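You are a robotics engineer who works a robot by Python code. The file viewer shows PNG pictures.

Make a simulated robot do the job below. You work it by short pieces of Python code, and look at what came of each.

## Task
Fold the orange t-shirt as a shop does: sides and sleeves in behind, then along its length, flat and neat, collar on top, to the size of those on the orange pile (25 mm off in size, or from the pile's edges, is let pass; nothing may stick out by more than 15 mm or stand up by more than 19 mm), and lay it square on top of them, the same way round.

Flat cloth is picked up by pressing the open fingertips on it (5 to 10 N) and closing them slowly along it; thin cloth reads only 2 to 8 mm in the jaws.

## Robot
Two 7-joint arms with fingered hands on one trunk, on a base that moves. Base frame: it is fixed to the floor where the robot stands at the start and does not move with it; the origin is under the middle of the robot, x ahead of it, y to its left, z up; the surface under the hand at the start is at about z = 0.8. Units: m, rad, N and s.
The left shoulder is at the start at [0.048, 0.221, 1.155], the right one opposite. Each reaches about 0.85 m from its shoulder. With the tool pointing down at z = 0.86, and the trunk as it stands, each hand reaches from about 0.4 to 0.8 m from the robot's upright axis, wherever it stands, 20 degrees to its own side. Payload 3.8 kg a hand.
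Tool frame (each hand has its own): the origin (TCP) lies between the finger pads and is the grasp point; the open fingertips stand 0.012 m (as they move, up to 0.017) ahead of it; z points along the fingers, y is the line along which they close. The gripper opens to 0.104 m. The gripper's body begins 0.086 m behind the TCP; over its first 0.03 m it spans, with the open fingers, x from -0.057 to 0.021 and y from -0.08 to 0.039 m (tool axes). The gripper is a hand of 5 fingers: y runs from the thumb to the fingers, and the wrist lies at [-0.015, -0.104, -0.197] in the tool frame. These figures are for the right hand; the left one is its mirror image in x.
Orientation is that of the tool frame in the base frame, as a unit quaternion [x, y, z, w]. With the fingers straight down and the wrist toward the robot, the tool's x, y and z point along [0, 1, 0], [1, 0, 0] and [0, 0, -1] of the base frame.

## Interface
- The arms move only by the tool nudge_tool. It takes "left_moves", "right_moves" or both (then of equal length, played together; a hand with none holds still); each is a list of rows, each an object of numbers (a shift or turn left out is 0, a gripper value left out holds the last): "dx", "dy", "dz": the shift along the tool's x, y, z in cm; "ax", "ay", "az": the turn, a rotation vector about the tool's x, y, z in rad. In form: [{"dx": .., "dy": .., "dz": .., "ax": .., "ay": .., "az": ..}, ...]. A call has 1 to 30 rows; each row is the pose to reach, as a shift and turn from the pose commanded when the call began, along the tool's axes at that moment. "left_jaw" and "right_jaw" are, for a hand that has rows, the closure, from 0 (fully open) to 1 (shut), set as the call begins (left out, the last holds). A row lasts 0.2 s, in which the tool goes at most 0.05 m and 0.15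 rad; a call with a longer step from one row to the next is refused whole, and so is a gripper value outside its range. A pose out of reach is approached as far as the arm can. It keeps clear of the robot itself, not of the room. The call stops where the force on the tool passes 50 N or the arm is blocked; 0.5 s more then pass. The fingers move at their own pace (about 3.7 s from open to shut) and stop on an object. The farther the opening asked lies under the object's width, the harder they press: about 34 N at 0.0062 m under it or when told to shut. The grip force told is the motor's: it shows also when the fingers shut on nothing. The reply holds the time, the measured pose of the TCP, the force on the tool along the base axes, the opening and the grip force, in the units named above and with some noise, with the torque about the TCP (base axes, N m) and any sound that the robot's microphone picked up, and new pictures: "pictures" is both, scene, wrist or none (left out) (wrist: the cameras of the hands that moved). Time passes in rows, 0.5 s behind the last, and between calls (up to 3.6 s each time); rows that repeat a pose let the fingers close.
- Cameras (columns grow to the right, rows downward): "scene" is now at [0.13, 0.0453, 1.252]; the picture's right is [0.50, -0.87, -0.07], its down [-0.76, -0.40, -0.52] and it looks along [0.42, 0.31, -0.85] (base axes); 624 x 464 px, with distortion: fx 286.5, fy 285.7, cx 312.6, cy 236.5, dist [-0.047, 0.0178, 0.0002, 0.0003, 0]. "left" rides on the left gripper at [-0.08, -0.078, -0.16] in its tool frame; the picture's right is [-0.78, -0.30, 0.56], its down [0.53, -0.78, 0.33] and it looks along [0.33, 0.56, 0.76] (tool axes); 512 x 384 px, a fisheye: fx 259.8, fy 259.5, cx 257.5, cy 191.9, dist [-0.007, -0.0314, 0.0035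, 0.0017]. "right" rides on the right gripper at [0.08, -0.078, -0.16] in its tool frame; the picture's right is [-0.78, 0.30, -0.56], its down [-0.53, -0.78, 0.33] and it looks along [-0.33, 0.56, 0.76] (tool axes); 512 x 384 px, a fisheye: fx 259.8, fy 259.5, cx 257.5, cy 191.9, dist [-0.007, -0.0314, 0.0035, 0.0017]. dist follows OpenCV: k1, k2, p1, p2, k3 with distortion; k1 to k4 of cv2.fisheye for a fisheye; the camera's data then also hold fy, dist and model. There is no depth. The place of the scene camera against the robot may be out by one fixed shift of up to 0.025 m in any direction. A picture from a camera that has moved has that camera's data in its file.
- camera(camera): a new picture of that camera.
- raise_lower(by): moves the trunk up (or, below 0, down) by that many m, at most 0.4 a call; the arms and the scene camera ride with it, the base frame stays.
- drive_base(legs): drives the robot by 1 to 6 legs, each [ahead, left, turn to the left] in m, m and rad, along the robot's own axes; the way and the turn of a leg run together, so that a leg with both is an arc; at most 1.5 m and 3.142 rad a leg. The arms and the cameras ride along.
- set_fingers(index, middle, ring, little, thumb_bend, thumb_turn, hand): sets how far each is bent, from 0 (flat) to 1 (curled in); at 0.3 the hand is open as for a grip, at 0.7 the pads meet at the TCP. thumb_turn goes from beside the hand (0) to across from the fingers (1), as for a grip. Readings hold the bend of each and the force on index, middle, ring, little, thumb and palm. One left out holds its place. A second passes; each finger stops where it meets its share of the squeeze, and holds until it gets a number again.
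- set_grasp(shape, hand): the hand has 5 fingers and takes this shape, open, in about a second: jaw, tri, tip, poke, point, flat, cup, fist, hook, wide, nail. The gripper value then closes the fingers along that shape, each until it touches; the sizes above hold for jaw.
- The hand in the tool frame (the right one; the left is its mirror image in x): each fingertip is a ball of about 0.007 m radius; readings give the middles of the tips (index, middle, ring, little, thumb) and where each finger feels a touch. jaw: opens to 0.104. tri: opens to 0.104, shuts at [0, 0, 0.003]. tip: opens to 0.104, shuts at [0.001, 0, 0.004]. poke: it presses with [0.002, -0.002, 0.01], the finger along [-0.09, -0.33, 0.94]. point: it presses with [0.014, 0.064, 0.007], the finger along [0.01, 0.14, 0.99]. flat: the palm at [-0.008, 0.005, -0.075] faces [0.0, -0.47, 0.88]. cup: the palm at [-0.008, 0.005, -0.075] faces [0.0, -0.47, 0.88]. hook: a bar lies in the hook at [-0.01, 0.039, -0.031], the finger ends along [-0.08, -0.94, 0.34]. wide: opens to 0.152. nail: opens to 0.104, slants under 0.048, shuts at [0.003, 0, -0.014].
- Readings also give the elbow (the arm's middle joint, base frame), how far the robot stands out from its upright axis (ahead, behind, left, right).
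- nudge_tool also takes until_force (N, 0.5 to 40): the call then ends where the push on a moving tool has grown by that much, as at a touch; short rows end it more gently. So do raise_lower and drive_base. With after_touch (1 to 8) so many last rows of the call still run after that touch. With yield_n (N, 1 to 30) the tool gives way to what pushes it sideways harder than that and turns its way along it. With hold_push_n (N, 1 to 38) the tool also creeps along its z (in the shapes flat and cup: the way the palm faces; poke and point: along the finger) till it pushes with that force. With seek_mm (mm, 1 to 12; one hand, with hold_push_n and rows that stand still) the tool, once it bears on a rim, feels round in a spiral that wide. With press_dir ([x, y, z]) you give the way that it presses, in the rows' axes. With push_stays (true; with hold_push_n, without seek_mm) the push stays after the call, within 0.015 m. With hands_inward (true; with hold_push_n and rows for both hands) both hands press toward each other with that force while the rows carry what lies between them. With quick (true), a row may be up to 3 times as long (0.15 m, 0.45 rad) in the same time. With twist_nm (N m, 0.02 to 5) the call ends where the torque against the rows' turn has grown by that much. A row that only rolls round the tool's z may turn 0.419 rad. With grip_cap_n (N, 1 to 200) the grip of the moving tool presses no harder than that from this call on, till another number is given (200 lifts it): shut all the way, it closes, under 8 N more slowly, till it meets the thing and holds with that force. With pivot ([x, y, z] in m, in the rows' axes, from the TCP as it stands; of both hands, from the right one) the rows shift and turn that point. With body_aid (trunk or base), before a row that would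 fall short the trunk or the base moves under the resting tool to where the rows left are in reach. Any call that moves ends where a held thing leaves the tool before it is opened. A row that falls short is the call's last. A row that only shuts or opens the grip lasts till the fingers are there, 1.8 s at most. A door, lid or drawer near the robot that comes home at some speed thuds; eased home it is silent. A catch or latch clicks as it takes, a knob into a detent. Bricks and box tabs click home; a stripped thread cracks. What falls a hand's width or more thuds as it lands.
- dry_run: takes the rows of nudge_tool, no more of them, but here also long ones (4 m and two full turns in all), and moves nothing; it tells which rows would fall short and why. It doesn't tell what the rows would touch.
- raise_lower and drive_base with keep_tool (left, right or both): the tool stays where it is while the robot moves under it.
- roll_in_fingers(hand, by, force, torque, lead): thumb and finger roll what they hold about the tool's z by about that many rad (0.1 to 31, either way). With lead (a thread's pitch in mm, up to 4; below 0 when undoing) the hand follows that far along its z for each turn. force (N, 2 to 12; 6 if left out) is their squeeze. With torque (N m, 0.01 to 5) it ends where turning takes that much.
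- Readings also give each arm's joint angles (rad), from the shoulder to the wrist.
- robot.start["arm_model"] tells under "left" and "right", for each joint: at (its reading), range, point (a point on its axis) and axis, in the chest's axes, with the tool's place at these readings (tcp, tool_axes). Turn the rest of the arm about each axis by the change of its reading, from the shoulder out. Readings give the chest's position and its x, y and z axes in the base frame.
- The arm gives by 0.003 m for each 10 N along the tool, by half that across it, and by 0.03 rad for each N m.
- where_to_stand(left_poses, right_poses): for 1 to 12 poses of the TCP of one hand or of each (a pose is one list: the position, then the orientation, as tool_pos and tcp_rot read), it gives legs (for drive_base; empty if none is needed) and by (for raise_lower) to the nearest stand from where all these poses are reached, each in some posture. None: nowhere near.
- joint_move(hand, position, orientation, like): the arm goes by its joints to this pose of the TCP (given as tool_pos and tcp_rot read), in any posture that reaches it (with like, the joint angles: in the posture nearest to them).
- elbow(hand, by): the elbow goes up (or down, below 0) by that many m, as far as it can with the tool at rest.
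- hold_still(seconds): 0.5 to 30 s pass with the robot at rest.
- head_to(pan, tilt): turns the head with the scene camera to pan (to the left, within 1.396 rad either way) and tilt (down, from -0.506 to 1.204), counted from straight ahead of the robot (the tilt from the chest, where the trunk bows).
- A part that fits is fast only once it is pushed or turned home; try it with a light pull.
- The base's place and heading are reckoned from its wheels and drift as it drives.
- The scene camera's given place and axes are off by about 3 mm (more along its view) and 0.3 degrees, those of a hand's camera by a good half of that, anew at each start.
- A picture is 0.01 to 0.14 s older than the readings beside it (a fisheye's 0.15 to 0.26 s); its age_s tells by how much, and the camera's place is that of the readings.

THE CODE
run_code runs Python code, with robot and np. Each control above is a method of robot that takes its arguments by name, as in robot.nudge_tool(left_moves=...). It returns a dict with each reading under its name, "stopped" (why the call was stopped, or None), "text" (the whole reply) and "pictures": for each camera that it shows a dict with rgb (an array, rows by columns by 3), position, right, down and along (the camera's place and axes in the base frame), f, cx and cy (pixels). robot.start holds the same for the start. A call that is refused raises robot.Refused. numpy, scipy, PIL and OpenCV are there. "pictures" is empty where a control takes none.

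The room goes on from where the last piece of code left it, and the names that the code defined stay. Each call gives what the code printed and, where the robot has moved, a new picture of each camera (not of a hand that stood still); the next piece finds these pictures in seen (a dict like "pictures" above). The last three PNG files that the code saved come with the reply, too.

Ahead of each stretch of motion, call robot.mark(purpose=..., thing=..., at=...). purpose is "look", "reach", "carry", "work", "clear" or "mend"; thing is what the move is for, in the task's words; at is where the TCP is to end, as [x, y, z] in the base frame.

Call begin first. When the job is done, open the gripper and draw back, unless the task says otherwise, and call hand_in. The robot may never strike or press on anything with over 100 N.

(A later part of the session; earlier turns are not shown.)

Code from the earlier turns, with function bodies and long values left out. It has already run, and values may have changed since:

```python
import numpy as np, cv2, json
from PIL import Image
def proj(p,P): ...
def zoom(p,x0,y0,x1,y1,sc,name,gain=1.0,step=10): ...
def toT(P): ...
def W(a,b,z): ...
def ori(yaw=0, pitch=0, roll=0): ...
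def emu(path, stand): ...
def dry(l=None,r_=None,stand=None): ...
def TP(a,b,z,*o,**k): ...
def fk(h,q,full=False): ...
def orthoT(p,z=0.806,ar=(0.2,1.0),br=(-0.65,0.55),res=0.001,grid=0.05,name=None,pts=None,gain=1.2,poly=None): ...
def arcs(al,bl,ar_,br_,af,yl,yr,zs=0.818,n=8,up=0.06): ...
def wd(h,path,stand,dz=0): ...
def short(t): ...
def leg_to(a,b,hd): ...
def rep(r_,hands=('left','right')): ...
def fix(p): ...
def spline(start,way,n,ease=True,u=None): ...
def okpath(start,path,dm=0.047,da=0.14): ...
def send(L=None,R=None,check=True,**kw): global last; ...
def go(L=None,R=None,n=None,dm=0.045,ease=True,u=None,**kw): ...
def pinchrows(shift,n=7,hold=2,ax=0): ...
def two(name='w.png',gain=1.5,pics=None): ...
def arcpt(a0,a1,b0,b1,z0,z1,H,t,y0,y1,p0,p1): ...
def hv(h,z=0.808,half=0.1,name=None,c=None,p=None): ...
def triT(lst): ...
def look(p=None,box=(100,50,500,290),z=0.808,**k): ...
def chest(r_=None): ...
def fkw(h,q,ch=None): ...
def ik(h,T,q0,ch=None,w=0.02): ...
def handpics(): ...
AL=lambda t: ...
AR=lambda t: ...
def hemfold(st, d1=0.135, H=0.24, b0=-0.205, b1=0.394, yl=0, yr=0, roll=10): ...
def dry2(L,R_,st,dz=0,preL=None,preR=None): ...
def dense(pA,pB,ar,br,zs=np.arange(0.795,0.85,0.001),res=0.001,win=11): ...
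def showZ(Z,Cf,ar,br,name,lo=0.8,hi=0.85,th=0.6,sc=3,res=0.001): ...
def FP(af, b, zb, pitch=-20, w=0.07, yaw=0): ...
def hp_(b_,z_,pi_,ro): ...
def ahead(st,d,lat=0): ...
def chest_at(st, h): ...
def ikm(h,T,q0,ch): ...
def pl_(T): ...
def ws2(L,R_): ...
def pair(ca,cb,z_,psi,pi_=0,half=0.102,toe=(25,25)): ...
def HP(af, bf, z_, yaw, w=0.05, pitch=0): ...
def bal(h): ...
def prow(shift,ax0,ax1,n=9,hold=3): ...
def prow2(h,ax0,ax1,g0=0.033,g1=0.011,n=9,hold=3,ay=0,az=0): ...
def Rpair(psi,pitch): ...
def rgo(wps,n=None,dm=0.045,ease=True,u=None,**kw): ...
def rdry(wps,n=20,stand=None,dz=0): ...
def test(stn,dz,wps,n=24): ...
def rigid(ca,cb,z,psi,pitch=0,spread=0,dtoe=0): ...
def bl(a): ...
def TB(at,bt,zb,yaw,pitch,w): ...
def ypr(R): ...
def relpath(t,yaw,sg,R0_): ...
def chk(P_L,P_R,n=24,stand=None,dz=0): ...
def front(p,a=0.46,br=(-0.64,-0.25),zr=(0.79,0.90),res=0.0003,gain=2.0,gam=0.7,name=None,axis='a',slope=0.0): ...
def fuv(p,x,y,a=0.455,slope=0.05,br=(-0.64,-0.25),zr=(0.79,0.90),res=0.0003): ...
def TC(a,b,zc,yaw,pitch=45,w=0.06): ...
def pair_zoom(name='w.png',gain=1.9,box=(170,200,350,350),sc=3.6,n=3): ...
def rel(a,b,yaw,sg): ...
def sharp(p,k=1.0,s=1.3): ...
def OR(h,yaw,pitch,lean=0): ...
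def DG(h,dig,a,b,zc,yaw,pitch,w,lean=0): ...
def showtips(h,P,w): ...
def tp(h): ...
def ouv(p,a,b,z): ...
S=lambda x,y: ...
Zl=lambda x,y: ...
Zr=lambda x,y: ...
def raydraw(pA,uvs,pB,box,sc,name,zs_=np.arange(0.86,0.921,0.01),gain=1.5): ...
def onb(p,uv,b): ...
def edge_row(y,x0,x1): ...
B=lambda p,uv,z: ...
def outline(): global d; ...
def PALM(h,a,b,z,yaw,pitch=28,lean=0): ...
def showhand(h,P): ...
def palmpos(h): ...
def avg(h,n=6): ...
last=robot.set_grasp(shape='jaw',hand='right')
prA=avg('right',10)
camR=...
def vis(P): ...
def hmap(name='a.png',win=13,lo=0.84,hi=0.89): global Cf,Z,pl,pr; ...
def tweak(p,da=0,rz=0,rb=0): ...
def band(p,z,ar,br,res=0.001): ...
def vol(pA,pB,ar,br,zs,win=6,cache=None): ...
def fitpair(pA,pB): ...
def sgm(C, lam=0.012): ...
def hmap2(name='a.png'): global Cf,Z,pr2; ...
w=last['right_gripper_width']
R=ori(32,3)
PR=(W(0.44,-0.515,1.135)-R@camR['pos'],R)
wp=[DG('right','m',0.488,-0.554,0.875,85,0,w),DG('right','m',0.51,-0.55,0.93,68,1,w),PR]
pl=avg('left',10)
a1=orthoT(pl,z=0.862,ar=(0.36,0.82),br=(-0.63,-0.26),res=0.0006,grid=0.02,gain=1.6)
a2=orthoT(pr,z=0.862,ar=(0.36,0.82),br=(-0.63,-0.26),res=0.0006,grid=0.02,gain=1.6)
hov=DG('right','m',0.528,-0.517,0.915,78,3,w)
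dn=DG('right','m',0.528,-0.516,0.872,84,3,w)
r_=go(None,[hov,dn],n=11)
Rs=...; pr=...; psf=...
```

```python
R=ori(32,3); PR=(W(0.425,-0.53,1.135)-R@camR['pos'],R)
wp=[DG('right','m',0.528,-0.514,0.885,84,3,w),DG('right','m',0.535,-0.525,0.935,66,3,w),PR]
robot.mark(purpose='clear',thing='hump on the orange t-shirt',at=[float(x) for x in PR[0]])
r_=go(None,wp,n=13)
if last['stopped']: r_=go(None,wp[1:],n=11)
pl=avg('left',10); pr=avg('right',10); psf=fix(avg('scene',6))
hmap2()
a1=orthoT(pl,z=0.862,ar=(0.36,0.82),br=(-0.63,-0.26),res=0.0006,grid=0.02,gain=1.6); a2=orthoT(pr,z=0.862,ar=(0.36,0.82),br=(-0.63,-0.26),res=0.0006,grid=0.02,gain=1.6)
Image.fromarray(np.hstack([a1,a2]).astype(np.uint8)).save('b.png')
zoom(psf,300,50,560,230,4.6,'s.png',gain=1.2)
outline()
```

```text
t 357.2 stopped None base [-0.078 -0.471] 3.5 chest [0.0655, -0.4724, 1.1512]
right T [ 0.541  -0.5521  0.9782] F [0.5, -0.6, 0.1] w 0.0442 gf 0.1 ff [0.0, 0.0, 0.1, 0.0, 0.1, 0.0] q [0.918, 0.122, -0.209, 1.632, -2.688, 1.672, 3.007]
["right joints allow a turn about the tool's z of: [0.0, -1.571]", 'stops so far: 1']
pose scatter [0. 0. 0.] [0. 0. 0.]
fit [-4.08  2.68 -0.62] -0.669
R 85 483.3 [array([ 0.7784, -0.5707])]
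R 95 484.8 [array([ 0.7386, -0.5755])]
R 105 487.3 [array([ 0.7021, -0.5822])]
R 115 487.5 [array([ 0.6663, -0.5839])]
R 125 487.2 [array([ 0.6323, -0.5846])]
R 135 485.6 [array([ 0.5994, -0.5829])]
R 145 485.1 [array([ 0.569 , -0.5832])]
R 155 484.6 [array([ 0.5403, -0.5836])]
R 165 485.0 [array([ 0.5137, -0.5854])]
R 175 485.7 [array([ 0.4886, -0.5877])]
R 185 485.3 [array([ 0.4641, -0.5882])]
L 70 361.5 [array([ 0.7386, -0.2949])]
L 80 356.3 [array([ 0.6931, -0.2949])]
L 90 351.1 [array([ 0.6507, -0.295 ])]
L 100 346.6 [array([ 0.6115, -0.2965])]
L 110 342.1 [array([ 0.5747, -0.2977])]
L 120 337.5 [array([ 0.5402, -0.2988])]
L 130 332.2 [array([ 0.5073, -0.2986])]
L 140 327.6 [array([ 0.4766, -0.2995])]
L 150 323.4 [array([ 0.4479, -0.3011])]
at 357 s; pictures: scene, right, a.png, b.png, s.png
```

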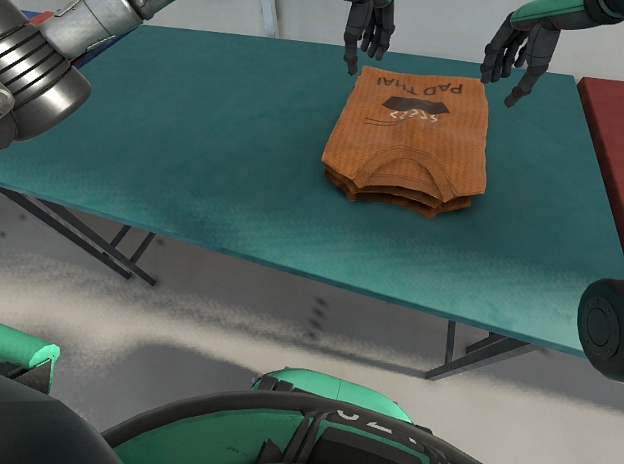

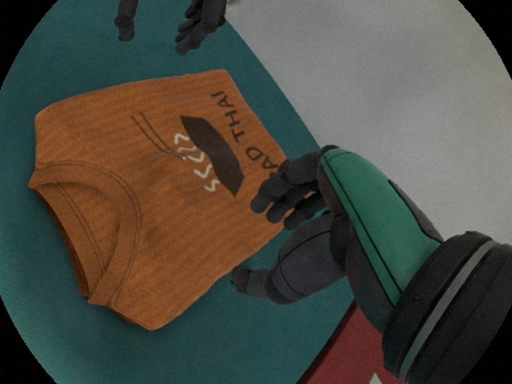

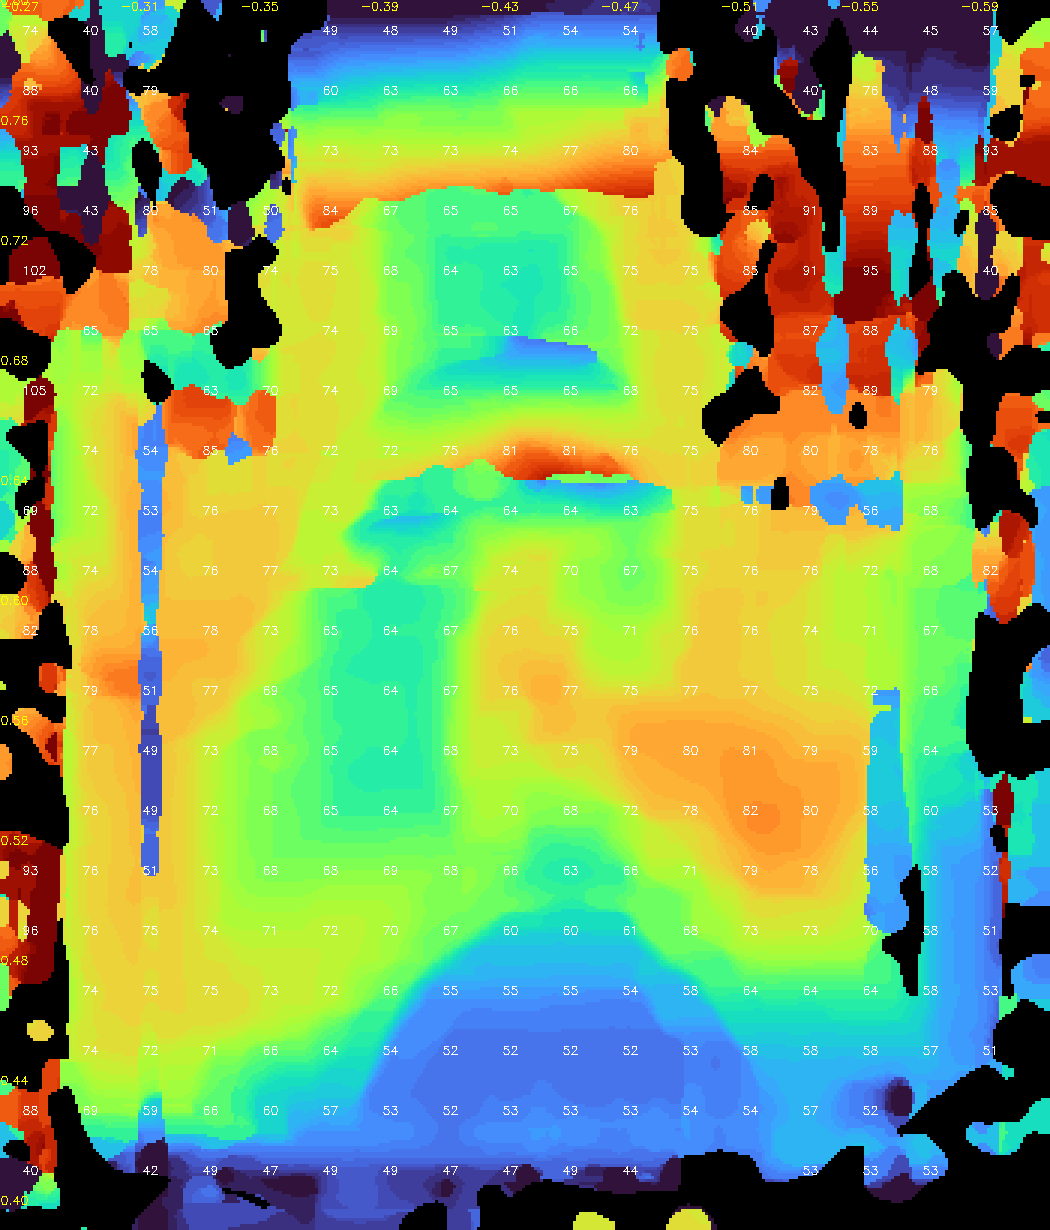

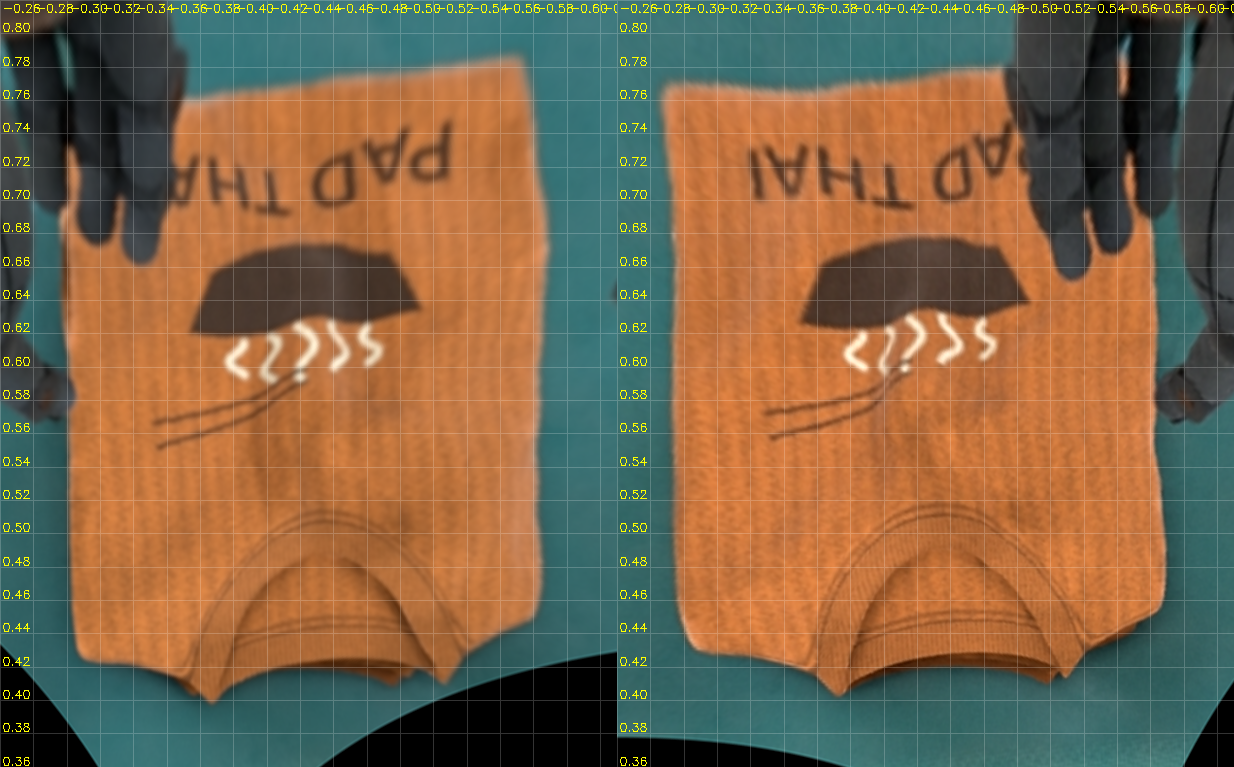

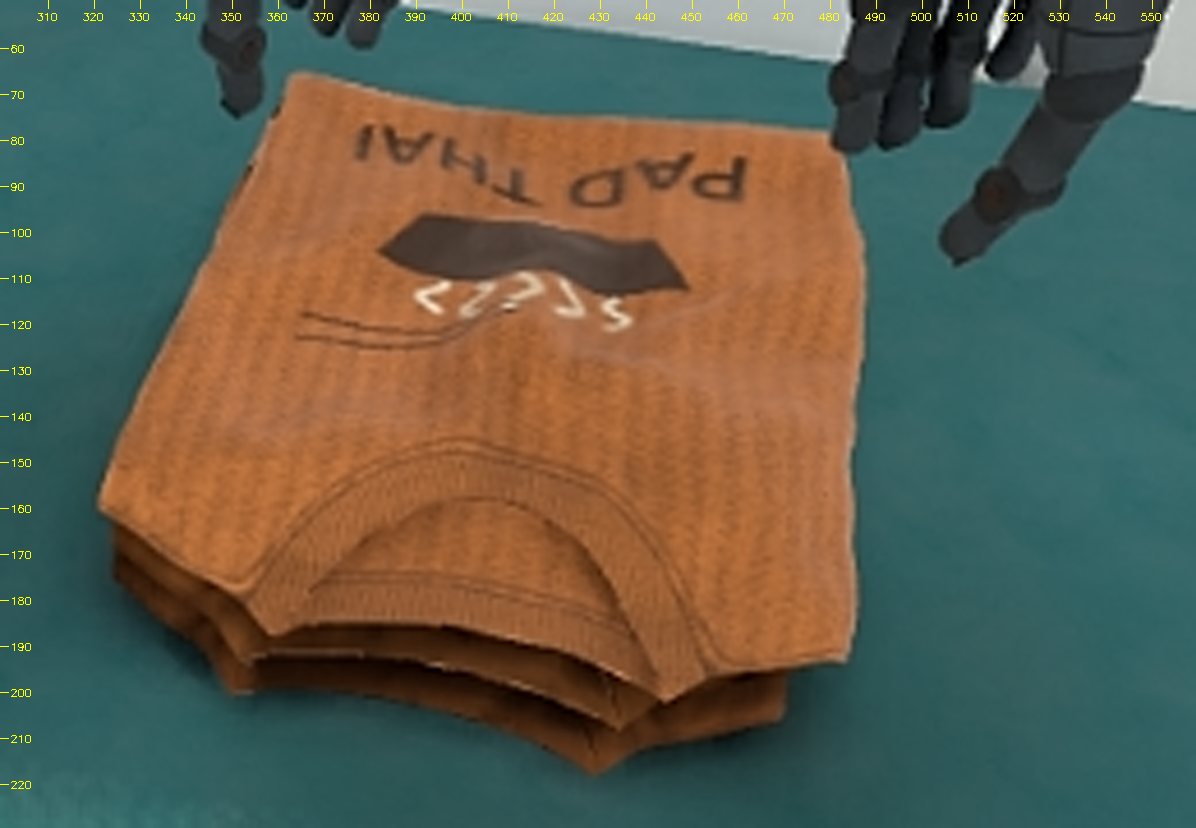

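```python
zoom(prA,255,265,335,325,14,'a.png',gain=2.2,step=5)
print(toT(prA['position']),prA['position'][2])
for nm,uv in [('shirt',(320.3,291)),('shirt low',(308,300.5)),('pile lower',(290,311)),('pile upper',(289,303.5))]:
    print(nm,[onb(prA,uv,b) for b in (-0.555,-0.56,-0.565,-0.57)])
zoom(pl,280,55,340,105,16,'b.png',gain=1.8,step=5)
zoom(psf,465,65,500,100,20,'c.png',gain=1.3,step=5)
```

```text
[ 0.4386 -0.7538] 1.0128000000000001
shirt [array([ 0.7897, -0.555 ,  0.8629]), array([ 0.7809, -0.56  ,  0.8667]), array([ 0.7721, -0.565 ,  0.8704]), array([ 0.7632, -0.57  ,  0.8742])]
shirt low [array([ 0.7824, -0.555 ,  0.8387]), array([ 0.7738, -0.56  ,  0.8431]), array([ 0.7651, -0.565 ,  0.8475]), array([ 0.7565, -0.57  ,  0.8519])]
pile lower [array([ 0.7652, -0.555 ,  0.8098]), array([ 0.757 , -0.56  ,  0.8149]), array([ 0.7488, -0.565 ,  0.82  ]), array([ 0.7405, -0.57  ,  0.8251])]
pile upper [array([ 0.7468, -0.555 ,  0.8266]), array([ 0.739 , -0.56  ,  0.8313]), array([ 0.7313, -0.565 ,  0.8359]), array([ 0.7235, -0.57  ,  0.8406])]
at 357 s; pictures: a.png, b.png, c.png
```

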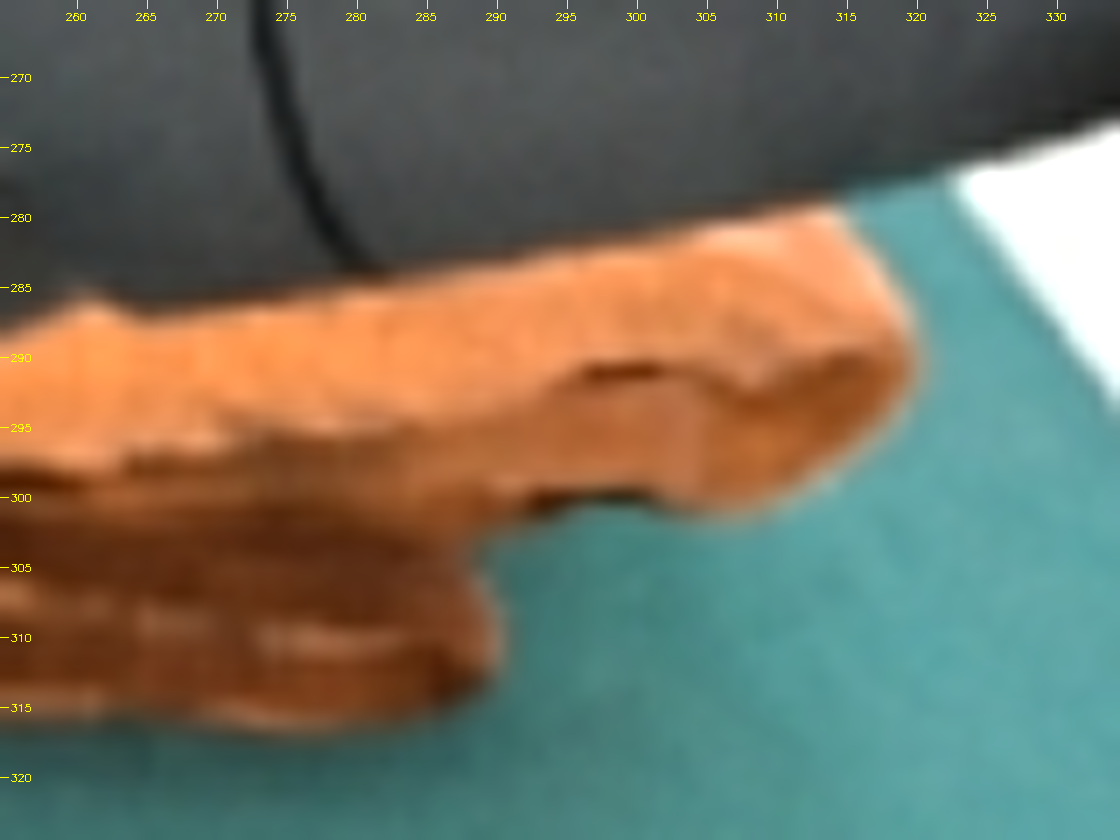

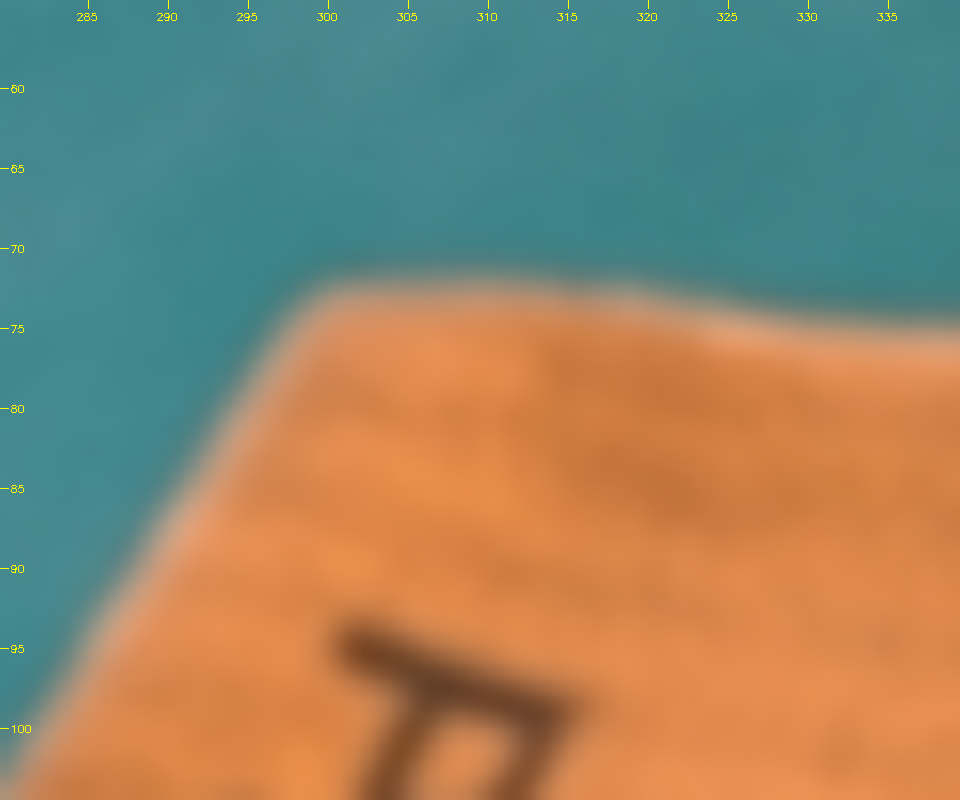

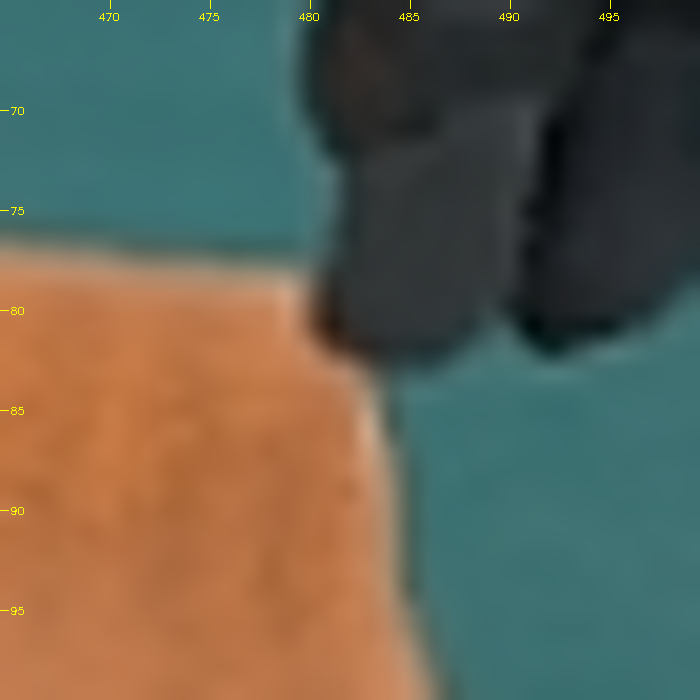

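```python
print('farR',triT([(pl,(298.8,72.8)),(prA,(320,290))]))
print('farR',triT([(pl,(298.8,72.8)),(prA,(320,290)),(psf,(482.5,78.5))]))
print('upper pile corner would be at',proj(prA,W(0.772,-0.551,0.83)))
zoom(pr,205,52,255,97,16,'a.png',gain=1.8,step=5)
for z in (0.855,0.86,0.865,0.87): print(z,B(pr,(227.5,69.5),z),B(psf,(362.5,65.5),z),'|',B(pl,(298.8,72.8),z),B(psf,(482.5,78.5),z),B(prA,(320,290),z))
# far silhouette, mid-width: intersect the scene's and the hand camera's tangent planes
def farsil(p,b,z):
    aa=np.arange(0.72,0.84,0.0005); uv=np.array(proj(p,np.array([W(a_,b,z) for a_ in aa])))
    dd=cv2.remap((p['rgb'][...,0]-p['rgb'][...,1]).astype(np.float32),uv[:,0].astype(np.float32)[None],uv[:,1].astype(np.float32)[None],cv2.INTER_LINEAR)[0]
    mid=0.5*(np.percentile(dd,90)+np.percentile(dd,10)); return round(aa[np.where(dd>mid)[0].max()],4)
for b in (-0.31,-0.38,-0.44,-0.50,-0.55):
    print(b,[(z,farsil(psf,b,z),farsil(pl if b<-0.37 else pr2,b,z)) for z in (0.855,0.862,0.87)])
```

```text
farR (array([ 0.7727, -0.5636,  0.8719]), [0.0011, 0.0011])
farR (array([ 0.773 , -0.563 ,  0.8716]), [0.0015, 0.0009, 0.001])
upper pile corner would be at [[299.4669 301.6741]]
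0.855 [ 0.783  -0.2845] [ 0.7785 -0.2878] | [ 0.7957 -0.5766] [ 0.8059 -0.5677] [ 0.8097 -0.5418]
0.86 [ 0.7766 -0.2888] [ 0.7689 -0.2898] | [ 0.7894 -0.573 ] [ 0.7959 -0.566 ] [ 0.798  -0.5485]
0.865 [ 0.7702 -0.2932] [ 0.7593 -0.2919] | [ 0.7831 -0.5694] [ 0.7859 -0.5643] [ 0.7862 -0.5553]
0.87 [ 0.7638 -0.2975] [ 0.7497 -0.2939] | [ 0.7768 -0.5659] [ 0.7759 -0.5626] [ 0.7744 -0.562 ]
-0.31 [(0.855, np.float64(0.78), np.float64(0.7735)), (0.862, np.float64(0.767), np.float64(0.7645)), (0.87, np.float64(0.752), np.float64(0.755))]
-0.38 [(0.855, np.float64(0.7715), np.float64(0.769)), (0.862, np.float64(0.7585), np.float64(0.761)), (0.87, np.float64(0.743), np.float64(0.7515))]
-0.44 [(0.855, np.float64(0.781), np.float64(0.777)), (0.862, np.float64(0.7675), np.float64(0.769)), (0.87, np.float64(0.752), np.float64(0.7595))]
-0.5 [(0.855, np.float64(0.7945), np.float64(0.7845)), (0.862, np.float64(0.781), np.float64(0.776)), (0.87, np.float64(0.7655), np.float64(0.7665))]
-0.55 [(0.855, np.float64(0.803), np.float64(0.791)), (0.862, np.float64(0.7895), np.float64(0.783)), (0.87, np.float64(0.7735), np.float64(0.774))]
at 357 s; pictures: a.png
```

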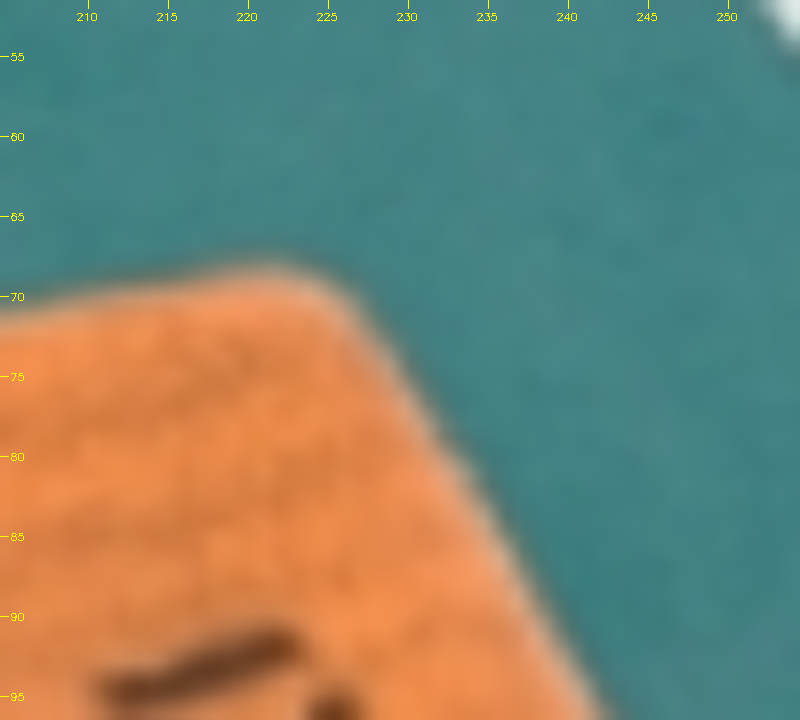

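```python
PL=TP(0.43,-0.20,1.02,-35,18); PR=TP(0.44,-0.68,1.02,50,15)
robot.mark(purpose='clear',thing='orange t-shirt',at=[float(x) for x in PR[0]])
r_=go([PL],[PR],n=10,left_jaw=0.0,right_jaw=0.0)
if r_ is not None:
    psf=fix(avg('scene',6)); zoom(psf,300,50,540,230,5,'s.png',gain=1.2)
    pl=avg('left',6); pr=avg('right',6)
    Image.fromarray(np.hstack([np.clip(pl['rgb']*1.6,0,255),np.clip(pr['rgb']*1.6,0,255)]).astype(np.uint8)).resize((1536,576)).save('f.png')
    outline()
```

```text
t 359.5 stopped None base [-0.078 -0.471] 3.5 chest [0.0649, -0.4727, 1.1507]
left T [ 0.4294 -0.2002  1.0202] F [0.3, 1.0, -0.6] w 0.0959 gf 0.0 ff [0.0, 0.0, 0.0, 0.0, 0.0, 0.0] q [1.216, 1.428, -0.953, 2.033, 1.667, -0.754, -0.127]
right T [ 0.4385 -0.6806  1.0198] F [0.3, -0.5, -0.7] w 0.103 gf 0.0 ff [0.1, 0.0, 0.0, 0.0, 0.0, 0.1] q [0.648, 0.375, 0.229, 2.014, -2.093, 1.813, 2.691]
["left joints allow a turn about the tool's z of: [2.967, -2.793]", "right joints allow a turn about the tool's z of: [0.698, -5.934]", 'stops so far: 1']
pose scatter [0. 0. 0.] [0. 0. 0.]
R 85 483.3 [array([ 0.7771, -0.5705])]
R 95 484.8 [array([ 0.7374, -0.5754])]
R 105 487.4 [array([ 0.7009, -0.582 ])]
R 115 487.5 [array([ 0.6651, -0.5837])]
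R 125 487.2 [array([ 0.6311, -0.5844])]
R 135 485.6 [array([ 0.5983, -0.5827])]
R 145 485.0 [array([ 0.5679, -0.5829])]
R 155 484.7 [array([ 0.5394, -0.5835])]
R 165 484.9 [array([ 0.5126, -0.5851])]
R 175 485.8 [array([ 0.4877, -0.5877])]
R 185 485.3 [array([ 0.4632, -0.588 ])]
L 70 361.2 [array([ 0.7371, -0.2945])]
L 80 356.3 [array([ 0.6919, -0.2952])]
L 90 351.1 [array([ 0.6495, -0.2953])]
L 100 346.6 [array([ 0.6103, -0.2966])]
L 110 342.0 [array([ 0.5735, -0.2977])]
L 120 337.4 [array([ 0.5391, -0.2989])]
L 130 332.1 [array([ 0.5062, -0.2986])]
L 140 327.5 [array([ 0.4755, -0.2994])]
L 150 323.4 [array([ 0.4469, -0.3014])]
at 360 s; pictures: scene, right, left, s.png, f.png
```

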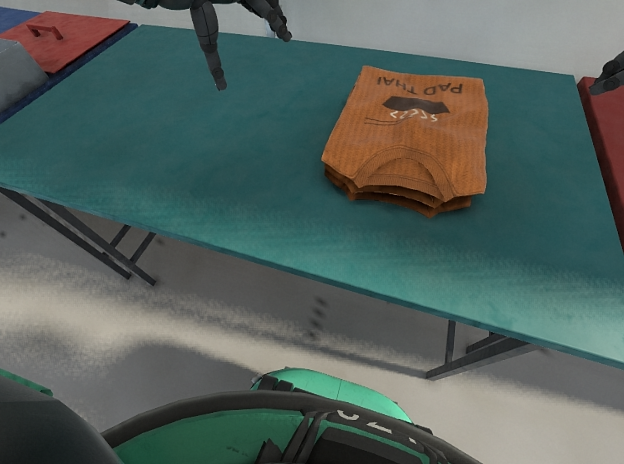

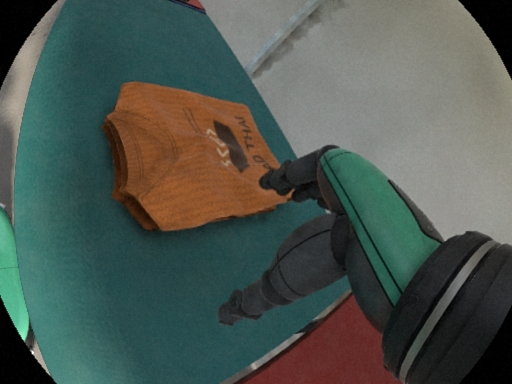

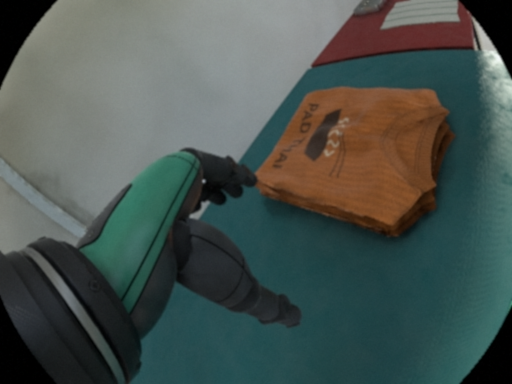

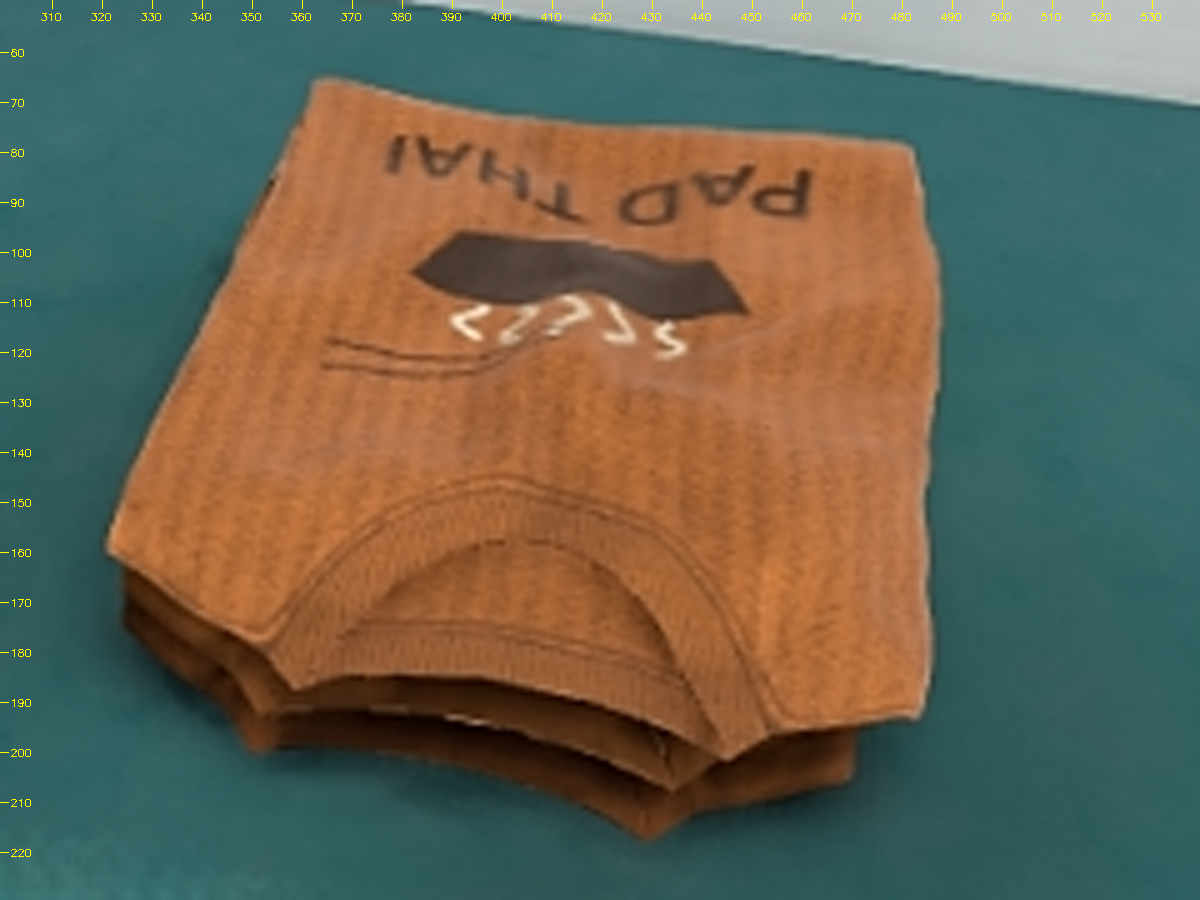

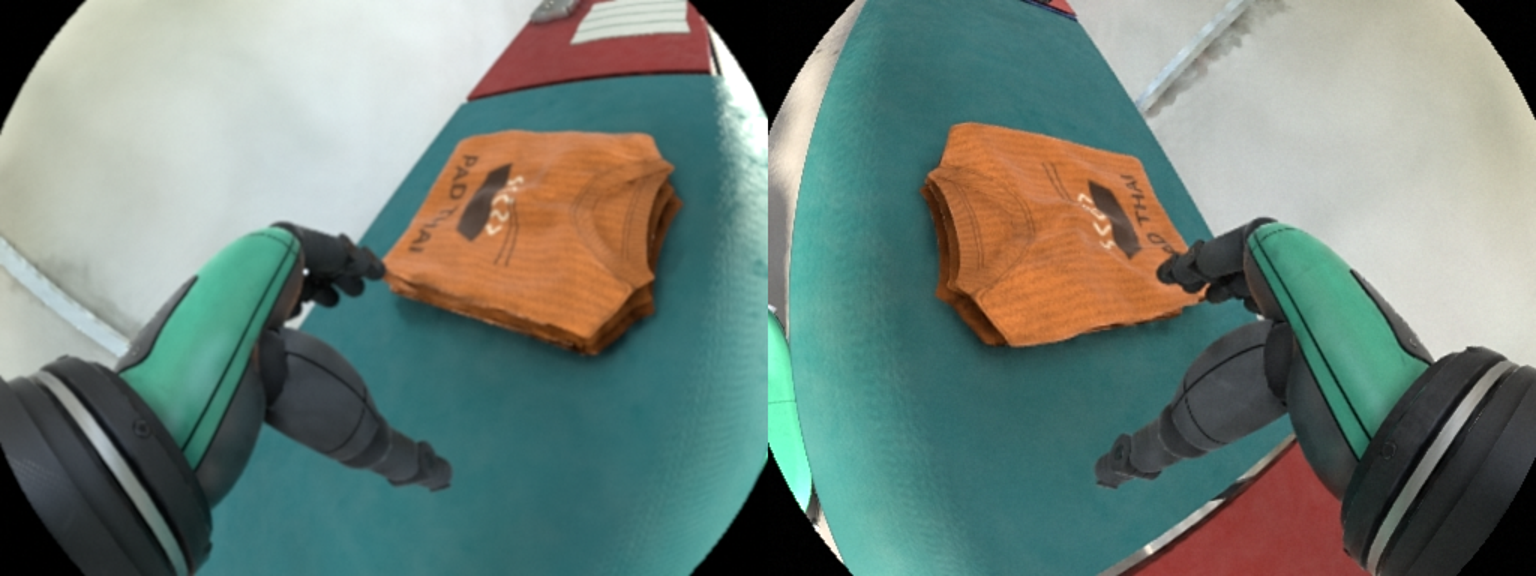

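Request:
hand_in()

```text
Handed in.
```

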